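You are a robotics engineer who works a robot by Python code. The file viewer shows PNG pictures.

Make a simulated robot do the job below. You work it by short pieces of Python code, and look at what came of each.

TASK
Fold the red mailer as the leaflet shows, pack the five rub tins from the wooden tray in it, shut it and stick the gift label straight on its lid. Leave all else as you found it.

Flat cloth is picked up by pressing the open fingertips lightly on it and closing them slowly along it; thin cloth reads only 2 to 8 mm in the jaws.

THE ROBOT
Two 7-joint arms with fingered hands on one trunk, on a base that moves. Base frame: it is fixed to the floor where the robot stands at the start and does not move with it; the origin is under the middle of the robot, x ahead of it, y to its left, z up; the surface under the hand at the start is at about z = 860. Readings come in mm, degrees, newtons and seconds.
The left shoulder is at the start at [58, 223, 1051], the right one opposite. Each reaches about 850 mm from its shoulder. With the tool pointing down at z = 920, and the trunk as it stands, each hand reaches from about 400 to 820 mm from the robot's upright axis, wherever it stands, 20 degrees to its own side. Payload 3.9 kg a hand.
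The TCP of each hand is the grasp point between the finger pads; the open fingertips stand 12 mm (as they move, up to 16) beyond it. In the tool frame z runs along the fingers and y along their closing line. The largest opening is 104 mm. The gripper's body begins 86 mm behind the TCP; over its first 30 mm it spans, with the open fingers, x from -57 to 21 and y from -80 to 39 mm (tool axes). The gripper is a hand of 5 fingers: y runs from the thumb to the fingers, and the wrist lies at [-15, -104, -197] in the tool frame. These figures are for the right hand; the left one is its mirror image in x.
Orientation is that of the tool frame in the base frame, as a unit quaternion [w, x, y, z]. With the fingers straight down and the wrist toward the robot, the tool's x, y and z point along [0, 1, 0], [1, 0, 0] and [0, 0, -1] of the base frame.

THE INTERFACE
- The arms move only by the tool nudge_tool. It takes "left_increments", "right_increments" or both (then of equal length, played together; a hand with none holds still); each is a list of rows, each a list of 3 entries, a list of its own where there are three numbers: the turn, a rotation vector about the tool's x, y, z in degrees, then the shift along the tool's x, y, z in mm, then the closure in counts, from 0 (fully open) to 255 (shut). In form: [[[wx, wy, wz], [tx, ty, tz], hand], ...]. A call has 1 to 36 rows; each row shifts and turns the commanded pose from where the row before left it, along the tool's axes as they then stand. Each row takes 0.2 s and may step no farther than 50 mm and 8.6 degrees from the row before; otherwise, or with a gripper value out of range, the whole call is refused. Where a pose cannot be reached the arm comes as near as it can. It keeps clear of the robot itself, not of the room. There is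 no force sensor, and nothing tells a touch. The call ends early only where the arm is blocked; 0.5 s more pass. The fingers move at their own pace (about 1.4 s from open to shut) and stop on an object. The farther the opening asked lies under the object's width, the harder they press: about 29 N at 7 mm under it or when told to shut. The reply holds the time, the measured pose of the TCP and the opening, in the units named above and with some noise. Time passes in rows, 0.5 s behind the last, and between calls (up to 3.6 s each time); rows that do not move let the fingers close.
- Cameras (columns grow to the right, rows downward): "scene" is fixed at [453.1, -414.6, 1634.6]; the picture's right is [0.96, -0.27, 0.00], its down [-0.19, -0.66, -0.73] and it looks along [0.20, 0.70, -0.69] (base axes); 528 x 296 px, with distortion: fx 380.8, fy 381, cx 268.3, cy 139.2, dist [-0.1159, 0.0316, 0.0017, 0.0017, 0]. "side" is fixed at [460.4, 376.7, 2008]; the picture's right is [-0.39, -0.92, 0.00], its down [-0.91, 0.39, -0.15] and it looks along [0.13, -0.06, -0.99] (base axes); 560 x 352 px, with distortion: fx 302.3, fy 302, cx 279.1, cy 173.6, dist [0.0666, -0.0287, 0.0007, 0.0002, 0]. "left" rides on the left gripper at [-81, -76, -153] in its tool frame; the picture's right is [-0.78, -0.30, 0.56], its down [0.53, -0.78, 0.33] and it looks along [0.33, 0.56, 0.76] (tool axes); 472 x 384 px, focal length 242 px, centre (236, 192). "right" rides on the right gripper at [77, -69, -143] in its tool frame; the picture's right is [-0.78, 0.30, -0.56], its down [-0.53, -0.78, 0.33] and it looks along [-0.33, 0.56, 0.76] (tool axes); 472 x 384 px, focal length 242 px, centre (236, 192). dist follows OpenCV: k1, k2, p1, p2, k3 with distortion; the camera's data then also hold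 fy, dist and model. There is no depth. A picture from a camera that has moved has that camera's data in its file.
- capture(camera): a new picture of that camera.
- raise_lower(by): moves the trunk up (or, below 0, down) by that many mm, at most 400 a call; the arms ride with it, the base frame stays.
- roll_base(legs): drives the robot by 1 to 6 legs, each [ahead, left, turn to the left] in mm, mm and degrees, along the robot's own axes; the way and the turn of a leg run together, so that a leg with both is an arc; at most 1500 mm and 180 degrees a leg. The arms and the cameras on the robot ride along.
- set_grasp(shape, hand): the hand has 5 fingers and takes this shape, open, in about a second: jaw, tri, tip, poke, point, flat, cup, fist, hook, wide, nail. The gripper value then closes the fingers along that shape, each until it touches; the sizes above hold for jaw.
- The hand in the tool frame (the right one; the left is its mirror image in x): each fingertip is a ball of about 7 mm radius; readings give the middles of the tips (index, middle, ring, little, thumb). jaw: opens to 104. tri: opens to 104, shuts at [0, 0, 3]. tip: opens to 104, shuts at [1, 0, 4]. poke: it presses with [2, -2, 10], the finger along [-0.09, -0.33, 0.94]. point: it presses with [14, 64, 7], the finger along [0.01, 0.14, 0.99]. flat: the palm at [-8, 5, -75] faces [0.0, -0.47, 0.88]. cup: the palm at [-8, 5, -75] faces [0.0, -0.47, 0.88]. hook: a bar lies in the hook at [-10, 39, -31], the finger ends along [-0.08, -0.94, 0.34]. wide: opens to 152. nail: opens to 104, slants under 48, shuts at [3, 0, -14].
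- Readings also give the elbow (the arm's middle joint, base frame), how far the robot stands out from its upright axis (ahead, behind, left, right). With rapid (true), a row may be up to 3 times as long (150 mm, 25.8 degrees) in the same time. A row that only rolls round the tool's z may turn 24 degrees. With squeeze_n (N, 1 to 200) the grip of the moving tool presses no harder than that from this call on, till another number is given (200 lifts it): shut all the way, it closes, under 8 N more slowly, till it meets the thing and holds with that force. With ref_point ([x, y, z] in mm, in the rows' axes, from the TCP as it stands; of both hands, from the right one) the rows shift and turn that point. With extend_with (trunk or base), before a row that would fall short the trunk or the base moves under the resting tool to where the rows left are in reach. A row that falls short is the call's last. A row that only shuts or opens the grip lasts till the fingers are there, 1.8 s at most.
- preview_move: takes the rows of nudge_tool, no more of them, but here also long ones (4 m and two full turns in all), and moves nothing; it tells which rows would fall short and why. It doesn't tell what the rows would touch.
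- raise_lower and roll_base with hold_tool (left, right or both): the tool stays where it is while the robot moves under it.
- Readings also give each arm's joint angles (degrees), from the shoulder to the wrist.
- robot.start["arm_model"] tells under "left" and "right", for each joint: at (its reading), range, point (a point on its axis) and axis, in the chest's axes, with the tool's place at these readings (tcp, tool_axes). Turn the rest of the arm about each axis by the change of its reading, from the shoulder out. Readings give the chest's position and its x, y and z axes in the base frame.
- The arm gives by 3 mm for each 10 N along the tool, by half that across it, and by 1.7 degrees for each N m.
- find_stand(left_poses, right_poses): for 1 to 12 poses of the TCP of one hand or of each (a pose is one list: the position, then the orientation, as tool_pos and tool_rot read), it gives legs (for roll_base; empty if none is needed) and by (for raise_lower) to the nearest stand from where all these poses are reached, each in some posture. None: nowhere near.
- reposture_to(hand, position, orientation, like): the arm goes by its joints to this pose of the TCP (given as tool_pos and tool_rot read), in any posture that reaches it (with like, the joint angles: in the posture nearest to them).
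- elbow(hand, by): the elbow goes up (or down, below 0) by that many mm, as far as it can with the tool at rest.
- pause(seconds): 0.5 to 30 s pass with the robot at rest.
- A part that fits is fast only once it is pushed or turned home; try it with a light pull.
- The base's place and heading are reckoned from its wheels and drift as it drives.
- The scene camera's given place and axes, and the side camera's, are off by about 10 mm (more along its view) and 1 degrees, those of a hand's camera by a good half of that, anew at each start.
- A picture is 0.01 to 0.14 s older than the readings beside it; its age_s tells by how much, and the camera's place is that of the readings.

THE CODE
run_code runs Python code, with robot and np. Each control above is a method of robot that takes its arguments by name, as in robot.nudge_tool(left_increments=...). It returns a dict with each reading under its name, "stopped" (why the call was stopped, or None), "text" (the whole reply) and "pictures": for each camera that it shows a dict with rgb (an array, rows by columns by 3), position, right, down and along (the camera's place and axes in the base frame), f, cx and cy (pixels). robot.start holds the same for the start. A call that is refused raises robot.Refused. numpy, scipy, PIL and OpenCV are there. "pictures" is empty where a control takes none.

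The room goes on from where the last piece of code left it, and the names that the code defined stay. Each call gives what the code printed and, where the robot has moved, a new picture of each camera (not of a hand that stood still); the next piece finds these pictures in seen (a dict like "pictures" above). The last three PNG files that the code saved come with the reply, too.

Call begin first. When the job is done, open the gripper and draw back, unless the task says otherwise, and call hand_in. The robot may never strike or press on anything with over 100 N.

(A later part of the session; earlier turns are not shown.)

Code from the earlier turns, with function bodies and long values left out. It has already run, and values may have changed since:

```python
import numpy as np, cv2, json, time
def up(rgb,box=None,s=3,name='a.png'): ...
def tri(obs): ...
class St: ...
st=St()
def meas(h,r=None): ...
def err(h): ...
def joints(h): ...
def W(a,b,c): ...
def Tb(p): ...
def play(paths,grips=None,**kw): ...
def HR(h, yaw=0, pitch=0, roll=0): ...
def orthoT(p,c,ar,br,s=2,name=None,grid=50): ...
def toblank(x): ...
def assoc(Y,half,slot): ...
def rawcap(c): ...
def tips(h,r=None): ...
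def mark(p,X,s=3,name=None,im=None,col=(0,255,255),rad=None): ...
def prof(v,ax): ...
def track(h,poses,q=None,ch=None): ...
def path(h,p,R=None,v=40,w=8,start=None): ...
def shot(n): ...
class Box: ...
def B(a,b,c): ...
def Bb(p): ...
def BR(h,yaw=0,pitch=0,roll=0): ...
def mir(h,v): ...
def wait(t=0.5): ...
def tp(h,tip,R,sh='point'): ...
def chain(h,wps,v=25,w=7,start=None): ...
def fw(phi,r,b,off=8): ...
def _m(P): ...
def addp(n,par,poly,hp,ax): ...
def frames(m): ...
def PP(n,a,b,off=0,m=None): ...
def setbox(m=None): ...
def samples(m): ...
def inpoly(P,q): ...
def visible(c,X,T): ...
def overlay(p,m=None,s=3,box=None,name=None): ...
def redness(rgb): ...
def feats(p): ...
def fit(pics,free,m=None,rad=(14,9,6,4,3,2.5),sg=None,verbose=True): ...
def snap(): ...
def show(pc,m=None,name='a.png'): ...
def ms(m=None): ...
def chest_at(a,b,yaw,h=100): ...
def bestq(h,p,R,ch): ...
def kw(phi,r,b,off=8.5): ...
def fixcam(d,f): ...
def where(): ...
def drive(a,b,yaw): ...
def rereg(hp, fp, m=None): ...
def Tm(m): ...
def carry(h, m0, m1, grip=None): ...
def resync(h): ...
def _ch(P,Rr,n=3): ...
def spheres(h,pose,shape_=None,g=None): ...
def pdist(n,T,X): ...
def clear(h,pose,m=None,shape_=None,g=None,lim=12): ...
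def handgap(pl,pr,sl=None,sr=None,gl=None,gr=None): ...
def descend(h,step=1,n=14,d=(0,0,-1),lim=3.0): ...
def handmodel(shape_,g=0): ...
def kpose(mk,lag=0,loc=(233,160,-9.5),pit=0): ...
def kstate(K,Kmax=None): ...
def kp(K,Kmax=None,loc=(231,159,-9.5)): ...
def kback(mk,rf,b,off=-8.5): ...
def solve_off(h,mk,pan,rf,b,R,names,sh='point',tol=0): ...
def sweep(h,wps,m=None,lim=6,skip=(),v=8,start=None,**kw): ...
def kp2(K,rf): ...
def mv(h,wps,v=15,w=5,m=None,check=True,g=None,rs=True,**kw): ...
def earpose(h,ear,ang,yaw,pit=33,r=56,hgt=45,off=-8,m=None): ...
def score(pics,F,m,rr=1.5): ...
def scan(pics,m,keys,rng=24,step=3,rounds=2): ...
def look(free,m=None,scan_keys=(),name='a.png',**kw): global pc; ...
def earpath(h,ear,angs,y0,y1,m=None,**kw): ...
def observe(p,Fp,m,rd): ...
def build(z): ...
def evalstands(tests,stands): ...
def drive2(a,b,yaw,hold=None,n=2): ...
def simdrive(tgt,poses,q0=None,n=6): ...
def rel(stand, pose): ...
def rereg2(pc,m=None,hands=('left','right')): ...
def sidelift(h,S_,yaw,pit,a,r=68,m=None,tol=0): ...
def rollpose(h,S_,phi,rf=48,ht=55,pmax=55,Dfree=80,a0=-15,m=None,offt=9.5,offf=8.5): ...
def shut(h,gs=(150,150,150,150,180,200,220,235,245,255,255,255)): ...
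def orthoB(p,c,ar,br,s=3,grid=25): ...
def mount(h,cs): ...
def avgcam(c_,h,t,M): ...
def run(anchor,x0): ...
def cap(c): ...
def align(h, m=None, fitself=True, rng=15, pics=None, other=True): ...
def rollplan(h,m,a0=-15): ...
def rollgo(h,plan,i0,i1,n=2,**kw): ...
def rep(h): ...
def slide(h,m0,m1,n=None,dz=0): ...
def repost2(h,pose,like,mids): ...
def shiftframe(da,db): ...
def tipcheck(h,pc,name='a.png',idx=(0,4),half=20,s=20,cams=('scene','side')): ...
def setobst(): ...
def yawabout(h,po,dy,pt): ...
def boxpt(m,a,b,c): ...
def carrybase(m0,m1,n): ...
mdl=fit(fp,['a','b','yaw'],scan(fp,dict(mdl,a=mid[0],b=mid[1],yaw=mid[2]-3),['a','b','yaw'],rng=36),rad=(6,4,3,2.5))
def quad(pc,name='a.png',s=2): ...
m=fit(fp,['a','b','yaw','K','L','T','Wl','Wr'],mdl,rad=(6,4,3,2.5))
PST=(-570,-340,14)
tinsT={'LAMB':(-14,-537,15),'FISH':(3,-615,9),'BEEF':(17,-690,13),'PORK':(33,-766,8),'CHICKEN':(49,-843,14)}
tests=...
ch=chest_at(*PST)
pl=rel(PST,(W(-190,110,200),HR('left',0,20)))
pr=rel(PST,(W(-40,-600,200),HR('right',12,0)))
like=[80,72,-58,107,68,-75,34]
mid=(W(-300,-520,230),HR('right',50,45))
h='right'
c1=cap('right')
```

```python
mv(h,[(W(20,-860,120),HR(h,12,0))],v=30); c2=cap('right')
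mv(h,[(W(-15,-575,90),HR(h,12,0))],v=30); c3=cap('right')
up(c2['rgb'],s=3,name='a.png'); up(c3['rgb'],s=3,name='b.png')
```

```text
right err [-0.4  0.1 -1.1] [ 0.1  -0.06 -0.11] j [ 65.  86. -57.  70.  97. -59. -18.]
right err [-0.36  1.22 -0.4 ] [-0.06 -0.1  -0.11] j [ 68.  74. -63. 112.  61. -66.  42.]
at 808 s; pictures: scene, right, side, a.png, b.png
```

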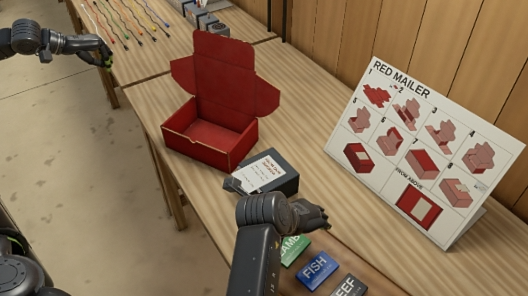

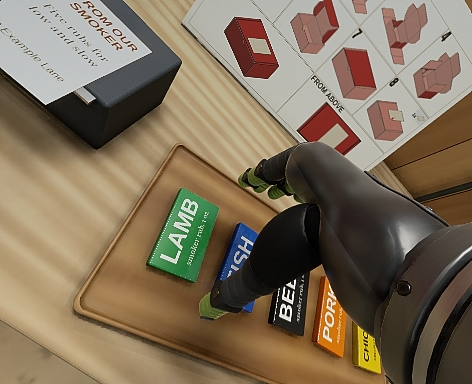

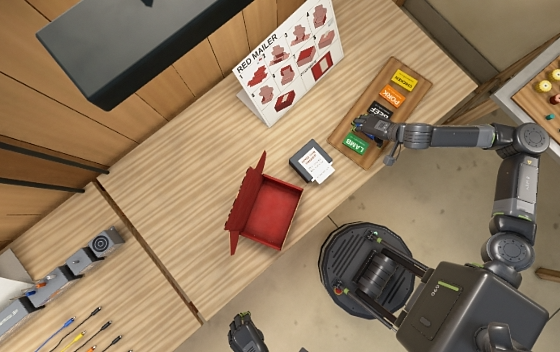

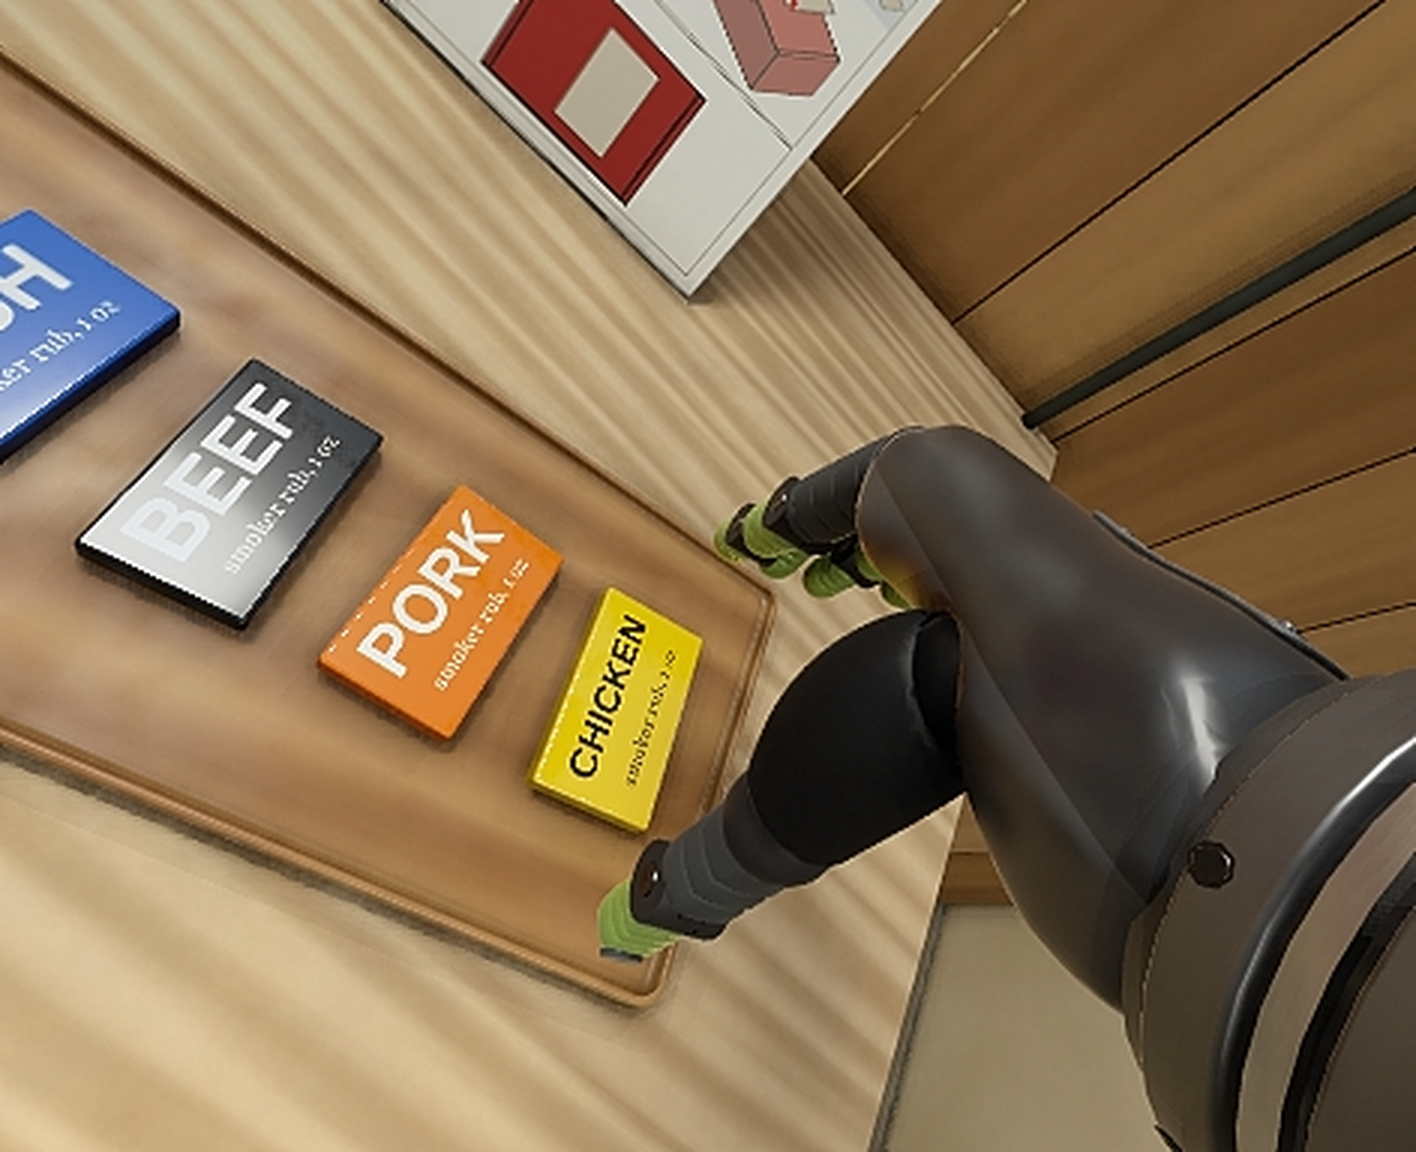

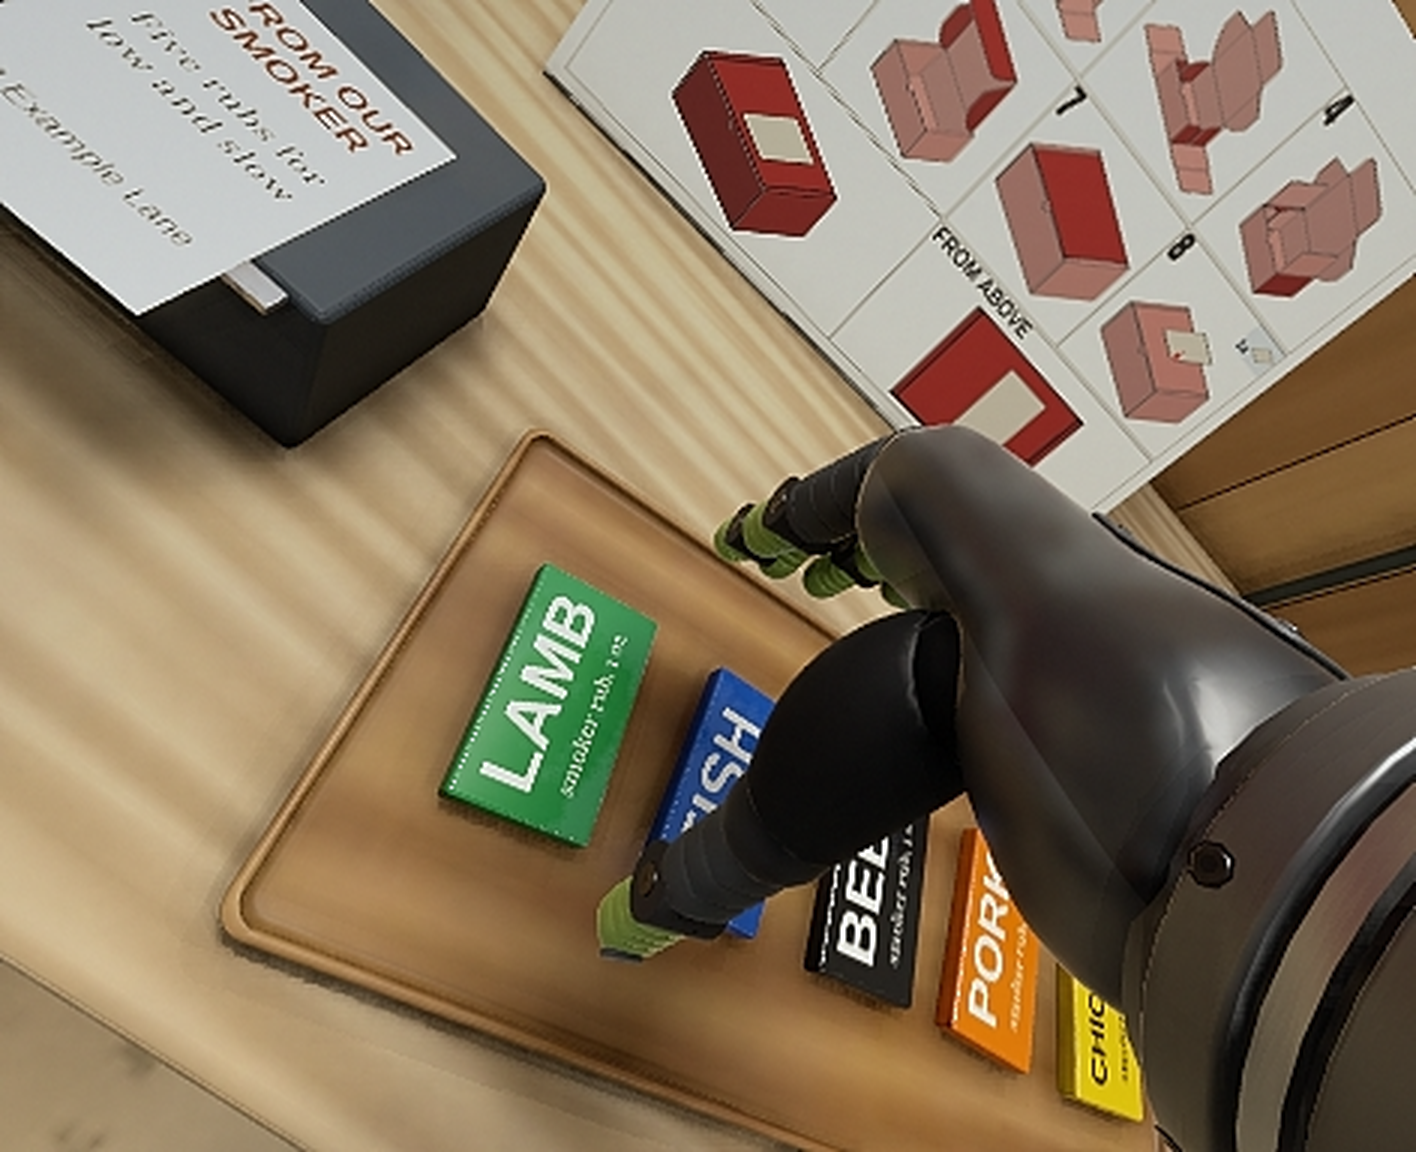

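```python
def px3(u,v,s=3): return np.array([u/s-.5,v/s-.5])
L1=[(325,391),(435,450),(330,612),(197,553)]; L3=[(547,564),(657,619),(584,838),(448,786)]
B1=[(636,588),(712,631),(659,791),(567,746)]; B2=[(254,359),(383,436),(245,619),(78,541)]
for A_,ca,B_,cb in ((L1,c1,L3,c3),(B1,c1,B2,c2)):
    for x,y in zip(A_,B_):
        t=tri([(ca,px3(*x)),(cb,px3(*y))]); print(t if not isinstance(t,tuple) else (Tb(t[0]),t[1]), Tb(t) if not isinstance(t,tuple) else '')
orthoT(c1,12,(-120,130),(-900,-450),s=3,name='a.png',grid=25); orthoT(c2,12,(-120,130),(-900,-450),s=3,name='b.png',grid=25); orthoT(c3,12,(-120,130),(-900,-450),s=3,name='c.png',grid=25)
```

```text
(array([  33.  , -525.5 ,    5.25]), [0.8, 0.8]) 
(array([  47.79, -572.43,    6.25]), [0.9, 0.9]) 
(array([ -38.37, -594.92,    8.78]), [1.3, 1.3]) 
(array([ -51.49, -548.68,    6.2 ]), [1.2, 1.2]) 
(array([  65.57, -684.01,    5.92]), [0.8, 0.8]) 
(array([  80.57, -731.15,    2.18]), [1.3, 1.3]) 
(array([  -5.63, -751.55,    1.34]), [0.8, 0.8]) 
(array([ -18.13, -703.17,    2.13]), [1.0, 1.0])
at 808 s; pictures: a.png, b.png, c.png
```

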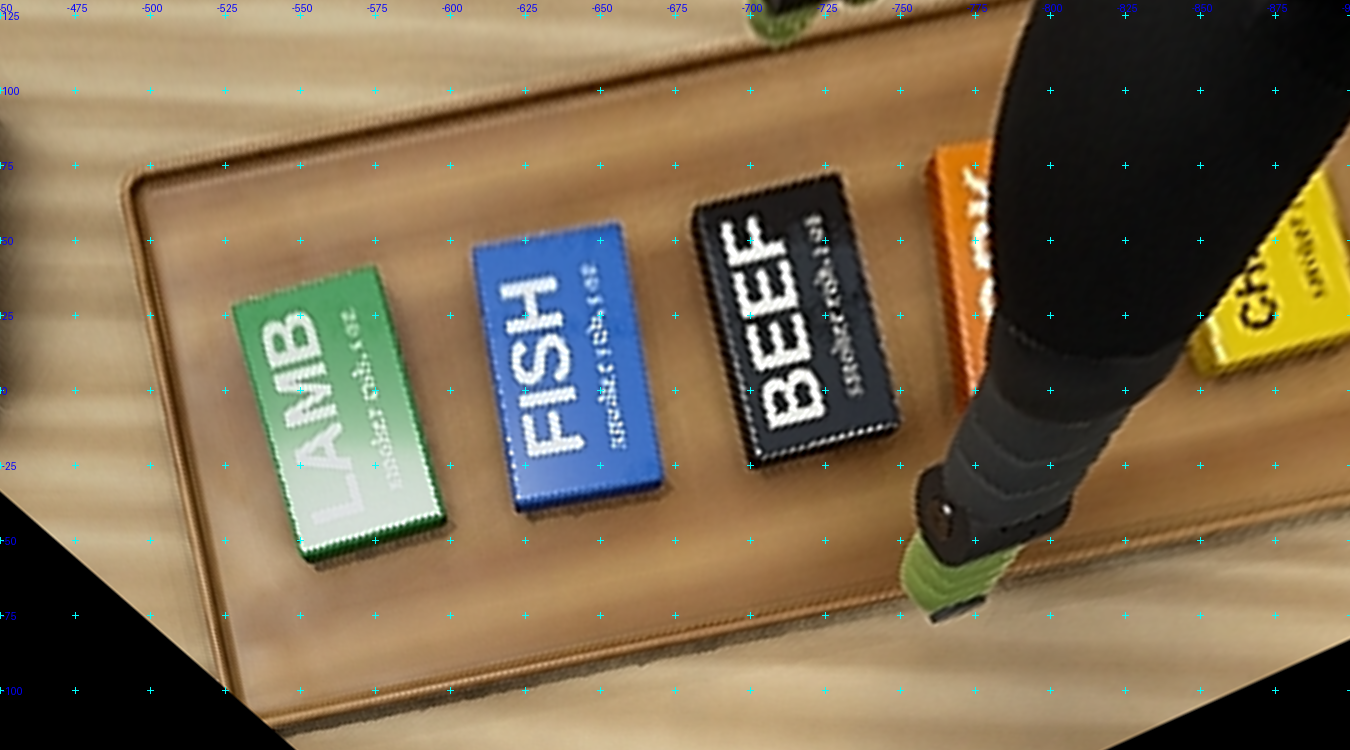

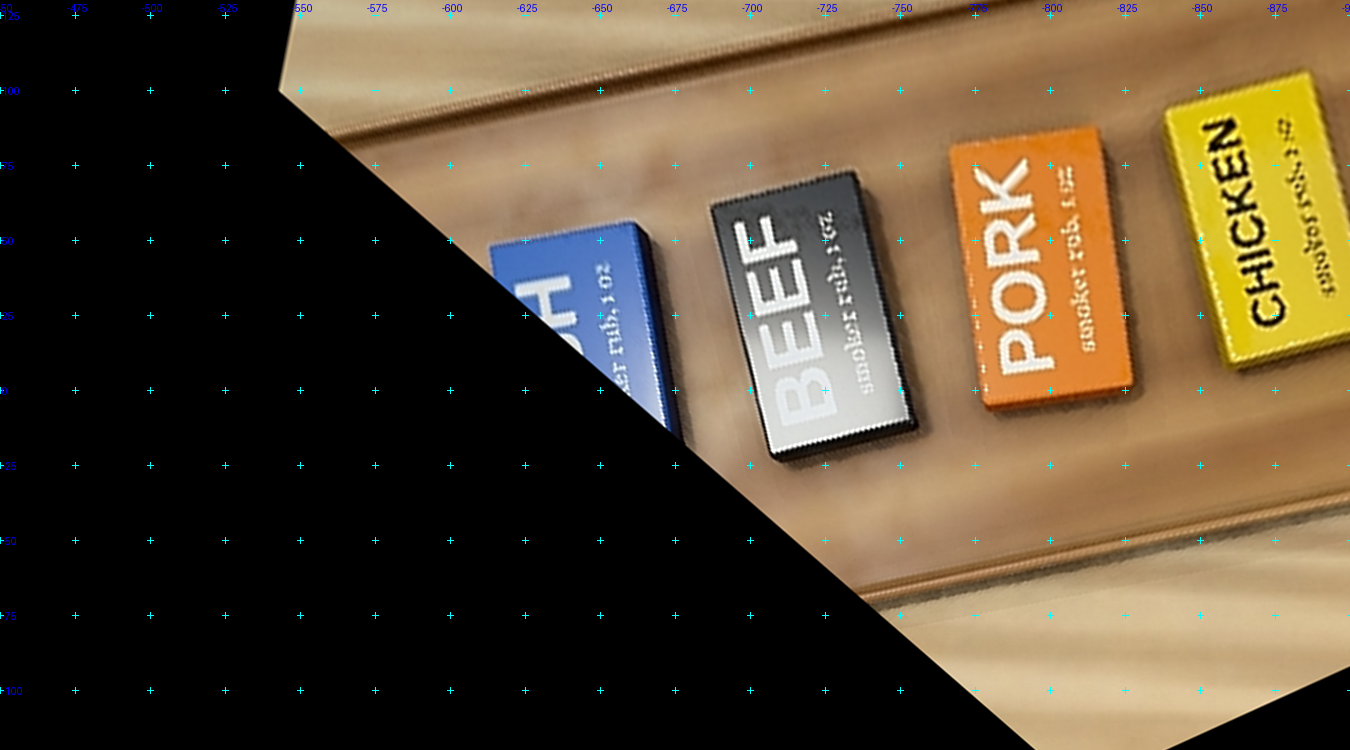

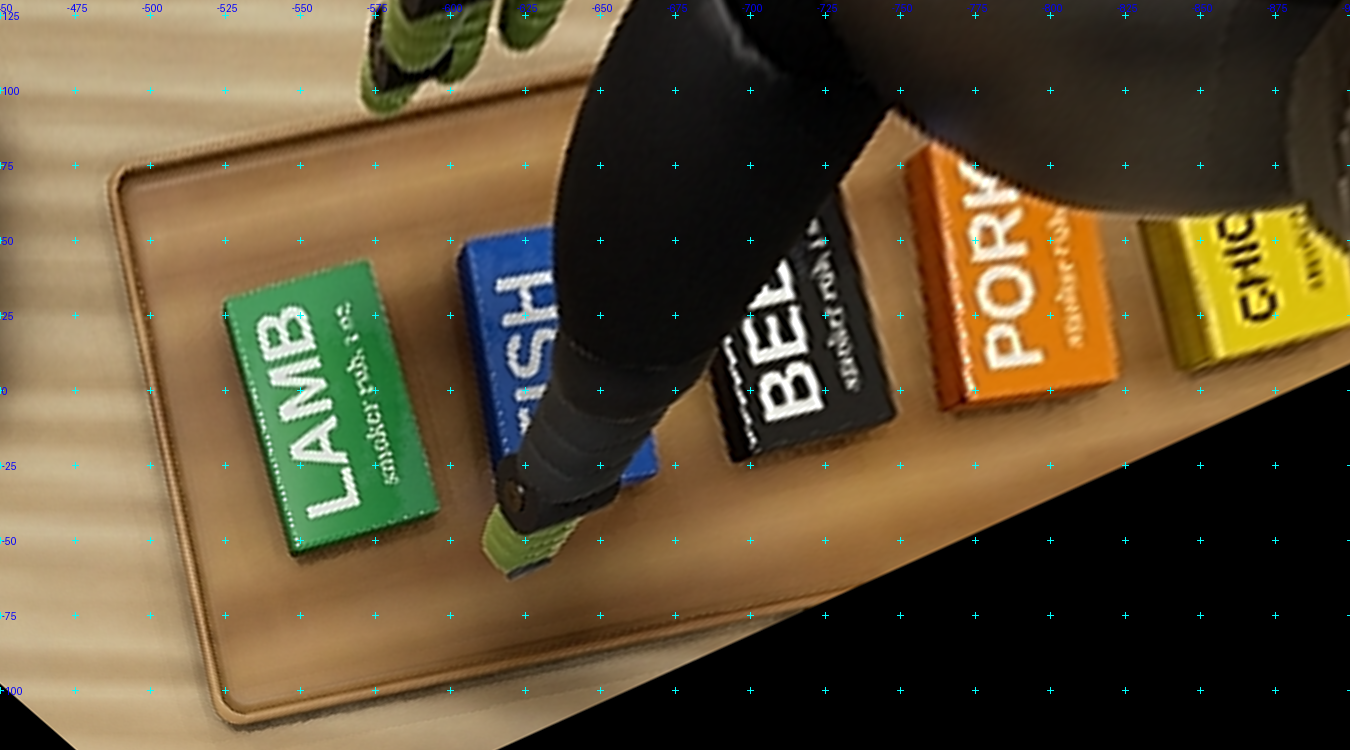

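```python
def tinpose(a,b,yaw,c,pit=1.0):
    R=HR('right',yaw,pit); return (W(a,b,c)+R[:,0]*2.0,R)
mv(h,[tinpose(-4.7,-560.3,15.3,45)],v=15); c4=cap('right')
def tinview(cam,a,b,ctop,name='a.png',rng=75,s=6):
    im=orthoT(cam,ctop,(a-rng,a+rng),(b-rng,b+rng),s=s,name=name,grid=10)
tinview(c4,-5,-560,12); up(c4['rgb'],s=3,name='b.png'); print(Tb(tips(h)[0]),[Tb(t) for t in tips(h)])
```

```text
right err [-0.35  0.61 -0.4 ] [ 0.2   0.04 -0.03] j [ 63.  72. -65. 110.  56. -59.  42.]
[  45.68 -537.81   40.54] [array([  45.68, -537.81,   40.54]), array([  54.47, -552.21,   41.27]), array([  58.98, -568.31,   46.02]), array([  60.1 , -584.34,   64.01]), array([ -63.72, -573.91,   41.87])]
at 813 s; pictures: scene, right, side, a.png, b.png
```

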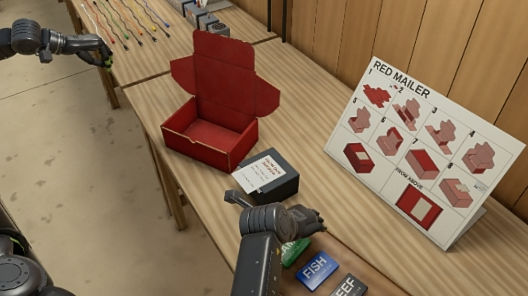

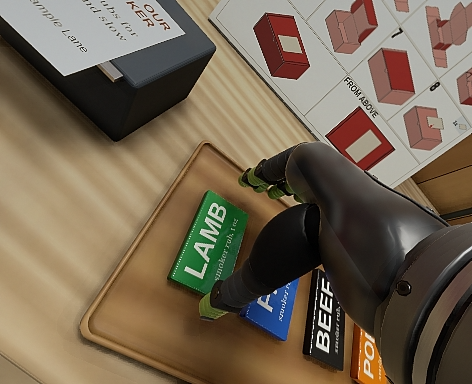

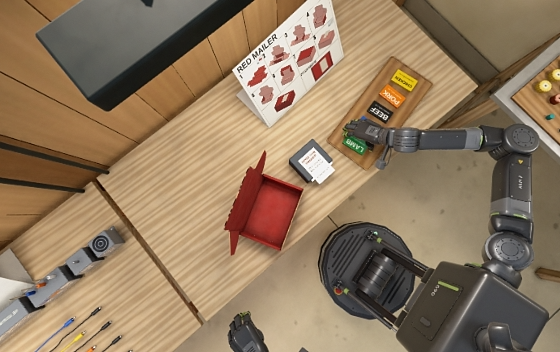

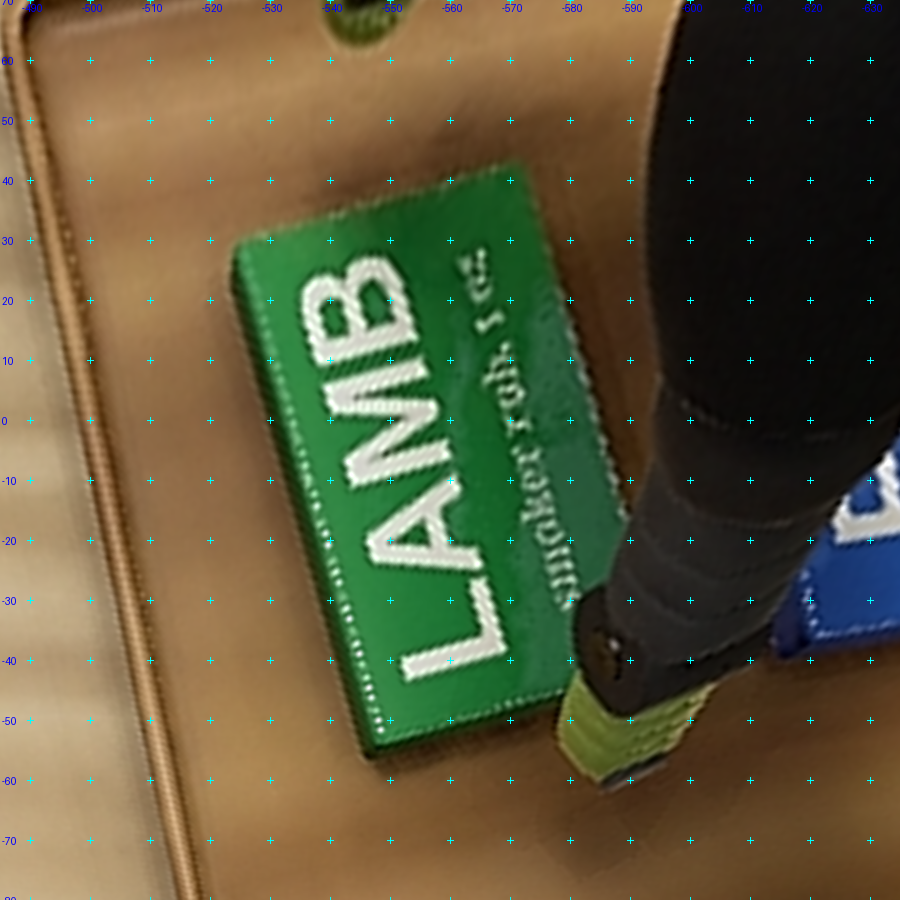

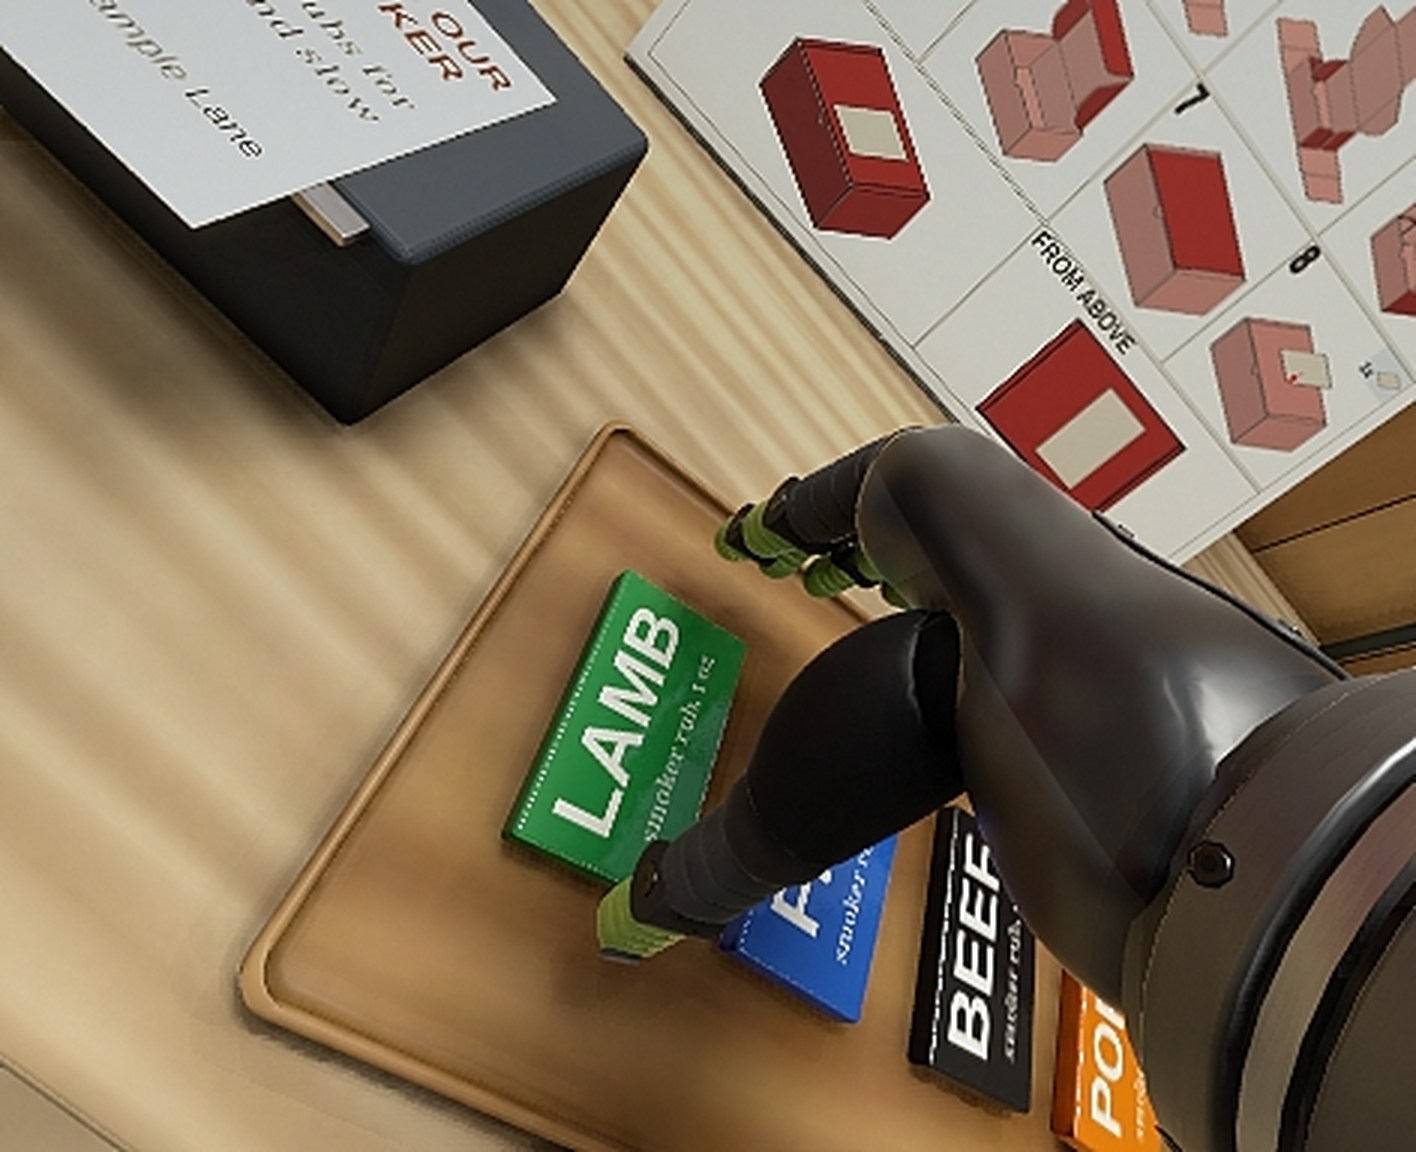

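```python
def touch(h,step=1.2,n=12,lim=1.6,d=np.array([0,0,-1.])):
    p,R=st.cmd[h]; log=[]
    r=play({h:[(p,R)]}); e0=np.dot(meas(h)[0]-p,-d)
    t0=(tips(h)-meas(h)[0])@meas(h)[1]
    for i in range(n):
        p=p+d*step; r=play({h:[(p,R)]}); e=np.dot(meas(h)[0]-p,-d)
        t1=(tips(h)-meas(h)[0])@meas(h)[1]
        log.append((round(Tb(p)[2],1),round(e,1),np.round((t1-t0)[[0,1,4],2],1).tolist()))
        if e-min(e0,0.5)>lim or r['stopped']: break
    print('e0',round(e0,1),*log,sep='\n')
mv(h,[tinpose(-5,-560,15.5,23)],v=8)
touch(h)
c5=cap('right'); up(c5['rgb'],box=(130,130,330,360),s=5)
```

```text
right err [ 0.33 -0.08 -1.2 ] [ 0.25  0.15 -0.23] j [ 60.  71. -66. 109.  53. -56.  43.]
e0
-1.1
(np.float64(21.8), np.float64(0.1), [0.0, -0.0, -0.0])
(np.float64(20.6), np.float64(0.2), [0.0, -0.0, -0.0])
(np.float64(19.4), np.float64(1.2), [-0.0, 0.0, 0.0])
at 820 s; pictures: scene, right, side, a.png
```

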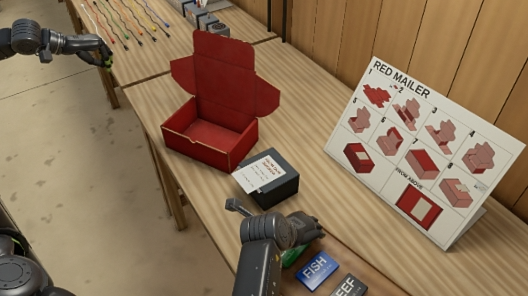

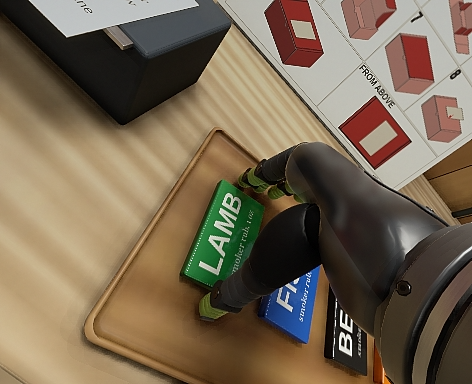

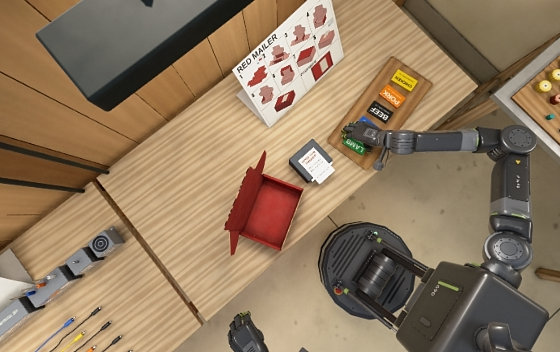

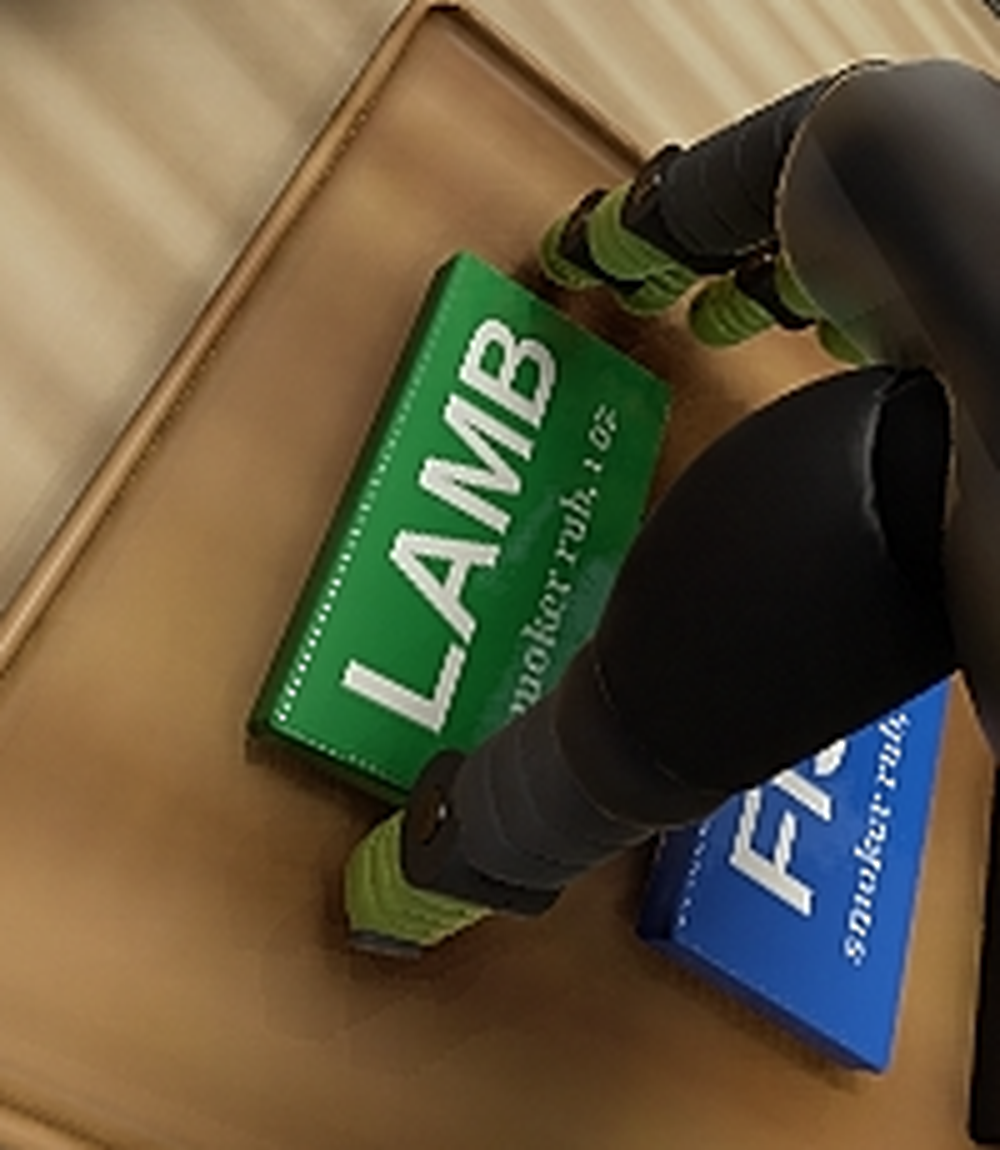

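```python
def touch(h,step=1.5,n=12,lim=2.8,d=np.array([0,0,-1.])):
    p,R=st.cmd[h]; log=[]
    for i in range(n):
        p=p+d*step; r=play({h:[(p,R)]}); e=np.dot(meas(h)[0]-p,-d)
        log.append((round(float(Tb(p)[2]),1),round(float(e),1)))
        if e>lim or r['stopped']: break
    print(log, 'rot err',err(h)[1]); return log
lg=touch(h,n=6)
c5=cap('right'); up(c5['rgb'],box=(130,130,330,360),s=5); print([Tb(t) for t in tips(h)])
```

```text
[(17.9, -0.1), (16.4, -0.8), (14.9, 0.9), (13.4, 0.3), (11.9, 2.0), (10.4, 3.2)] rot err [ 0.44 -0.47 -0.33]
[array([  45.58, -536.8 ,   10.07]), array([  54.67, -551.43,   11.88]), array([  58.77, -567.32,   15.64]), array([  59.68, -583.37,   33.62]), array([ -61.73, -572.73,   10.93])]
at 827 s; pictures: scene, right, side, a.png
```

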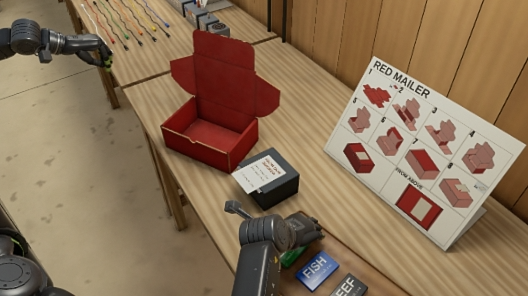

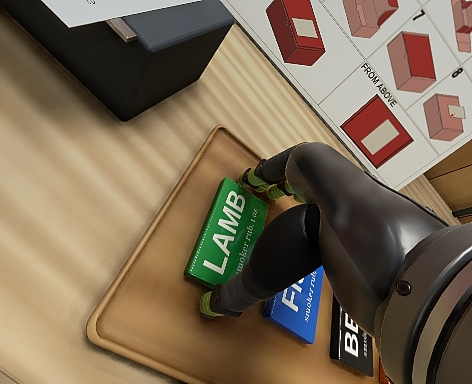

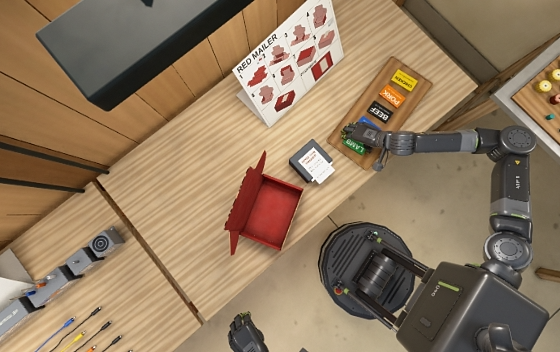

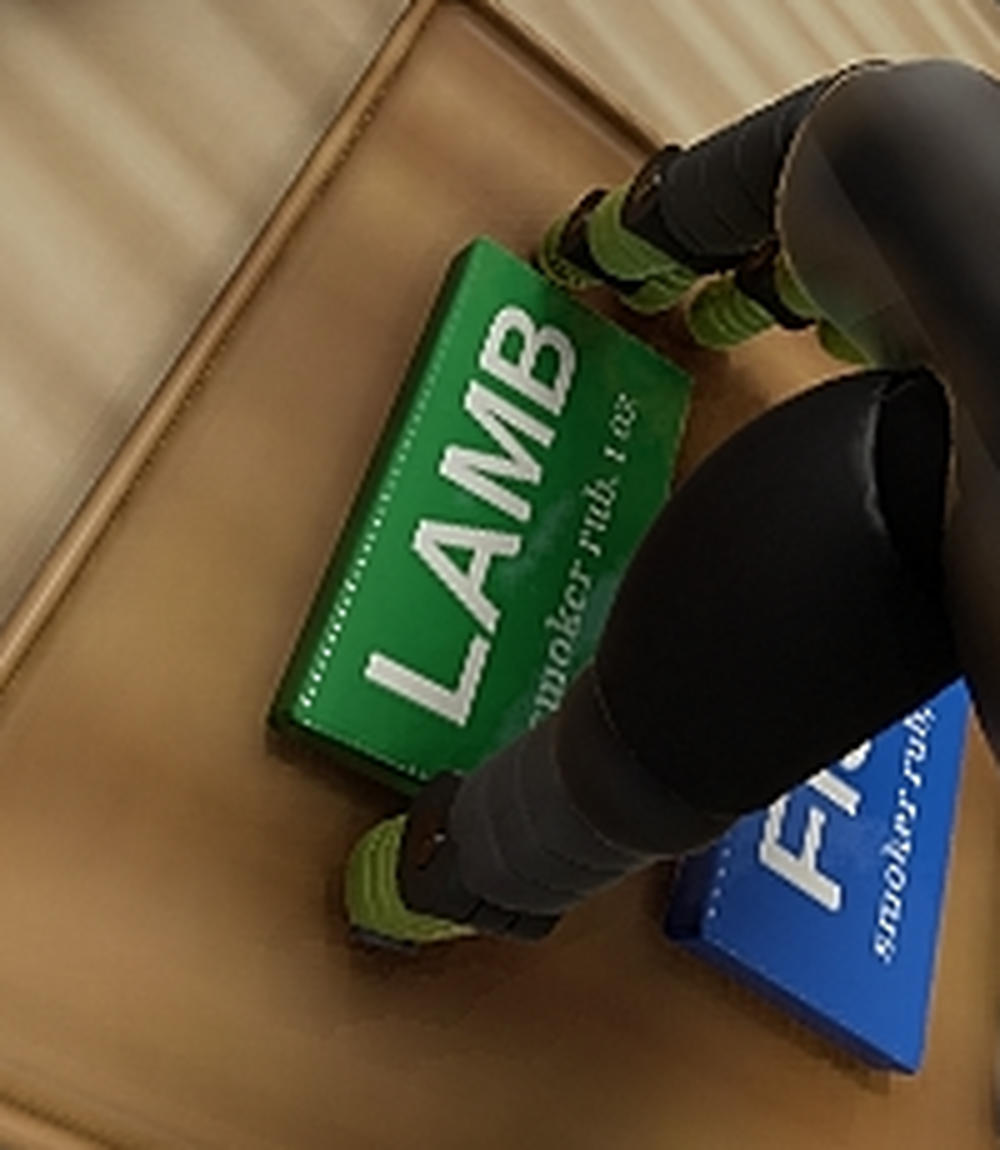

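```python
po=tinpose(-5,-560,15.5,13.8)
play({h:[po]}); 
r=play({h:[po]*8},{h:[12,24,36,48,58,68,78,88]},squeeze_n=12); rep(h); print([Tb(t) for t in tips(h)])
c5=cap('right'); up(c5['rgb'],box=(130,130,330,360),s=4,name='a.png')
mv(h,[tinpose(-5,-560,15.5,40)],v=5,rs=False); rep(h)
c6=cap('right'); up(c6['rgb'],box=(130,130,330,360),s=4,name='b.png')
```

```text
right err [0.8 1.2 2. ] w 90.8 tips [[-146.7, -374.0, 9.0], [-150.4, -390.8, 10.2], [-245.9, -357.6, 8.8]]
[array([  43.23, -536.99,   10.96]), array([  47.89, -553.55,   12.22]), array([  52.34, -569.14,   16.39]), array([  54.45, -584.98,   31.23]), array([ -51.94, -569.58,   10.8 ])]
right err [ 0.23 -0.38  0.1 ] [ 0.15  0.2  -0.33] j [ 62.  72. -65. 110.  55. -58.  42.]
right err [-0.1 -0.4  0.1] w 90.4 tips [[-147.6, -375.8, 33.5], [-151.4, -392.6, 34.7], [-246.8, -359.0, 32.9]]
at 841 s; pictures: scene, right, side, a.png, b.png
```

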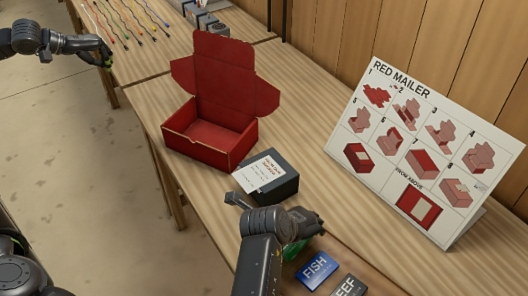

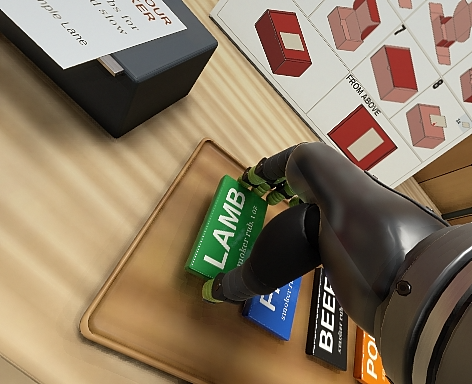

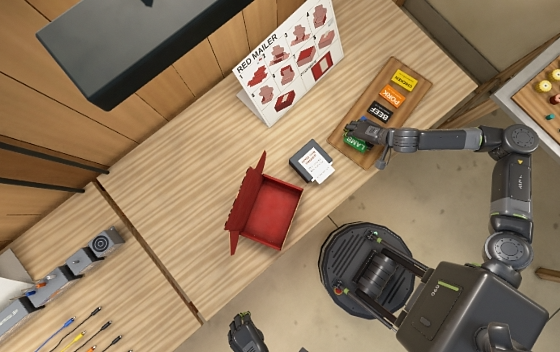

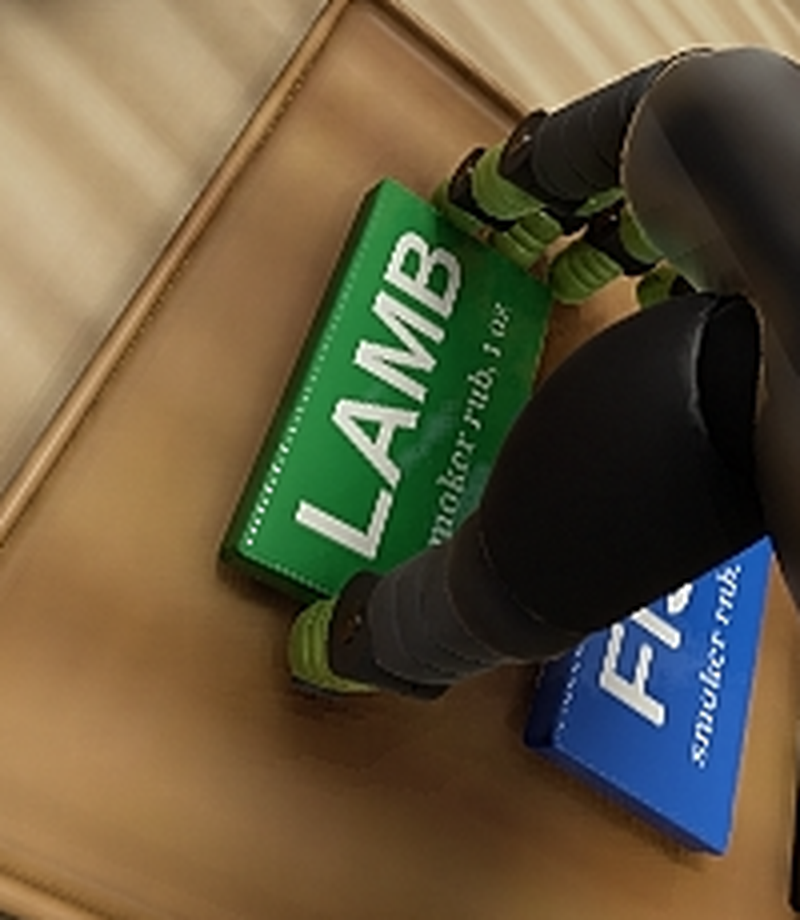

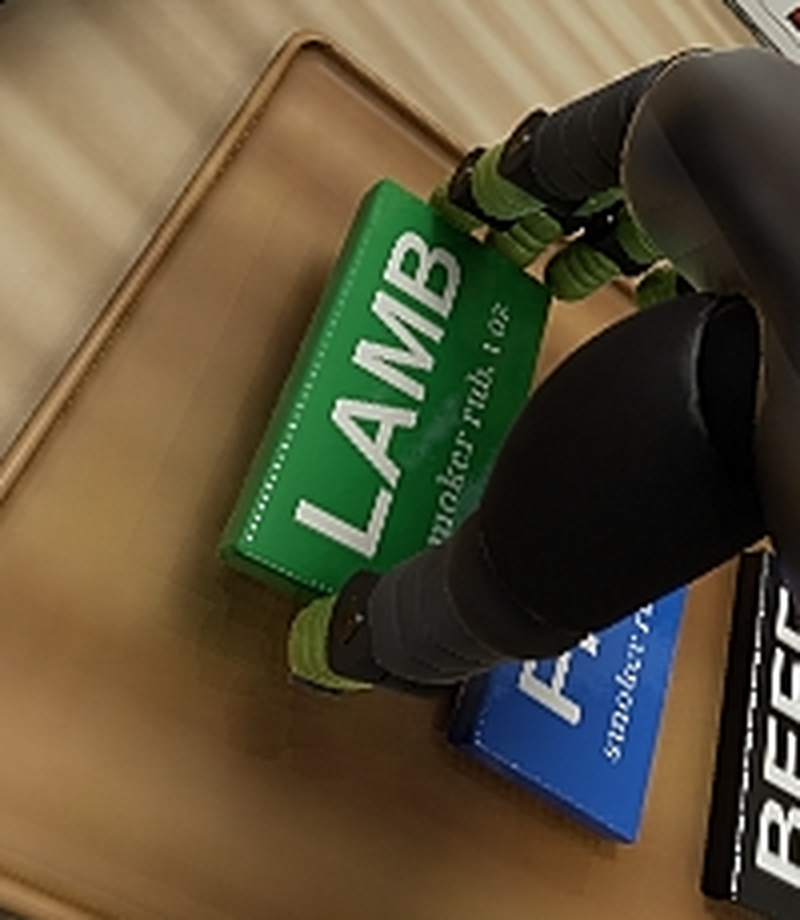

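```python
wps=[(W(-5,-560,150),HR(h,15.5,1)),(W(-70,-380,150),HR(h,22,1)),(B(-70,-90,150),BR(h,0,0))]
print(sweep(h,wps,lim=30))
mv(h,wps,v=25)
mdl.update(align('right',rng=15)); setbox(); print(mdl)
pc=snap(); show(pc)
```

```text
{}
right err [-0.6   0.39 -0.2 ] [ 0.17 -0.19 -0.16] j [ 84.  25. -69.  96.  54. -84.  50.]
fit {'a': 3.8, 'b': -149.0, 'yaw': 28.2} n [265] med 0.25
fit {'a': -4.7, 'b': -137.9, 'yaw': 28.2} n [275, 406] med 0.49
fit {'a': 2.3, 'b': -134.5} n [326] med 0.5
fix [-1.89 -7.27 -0.74] coff [  1.57 -14.56   0.  ]
{'a': 3.8483417478552653, 'b': -149.04335579516712, 'c': -0.5249596106515396, 'yaw': 28.22092092116923, 'pit': 0.0, 'rol': 0.0, 'F': 88.44352817973176, 'K': 86.54155976423245, 'L': 0.36813248272569954, 'T': -2.34234326237057, 'Fel': 90, 'Kel': 90, 'Sl': 90.5, 'Rl': 90, 'Il': 90, 'Wl': 19.798350306081527, 'Fer': 90, 'Ker': 90, 'Sr': 90.5, 'Rr': 90, 'Ir': 90, 'Wr': -1.006376930251866}
at 852 s; pictures: scene, right, side, a.png
```

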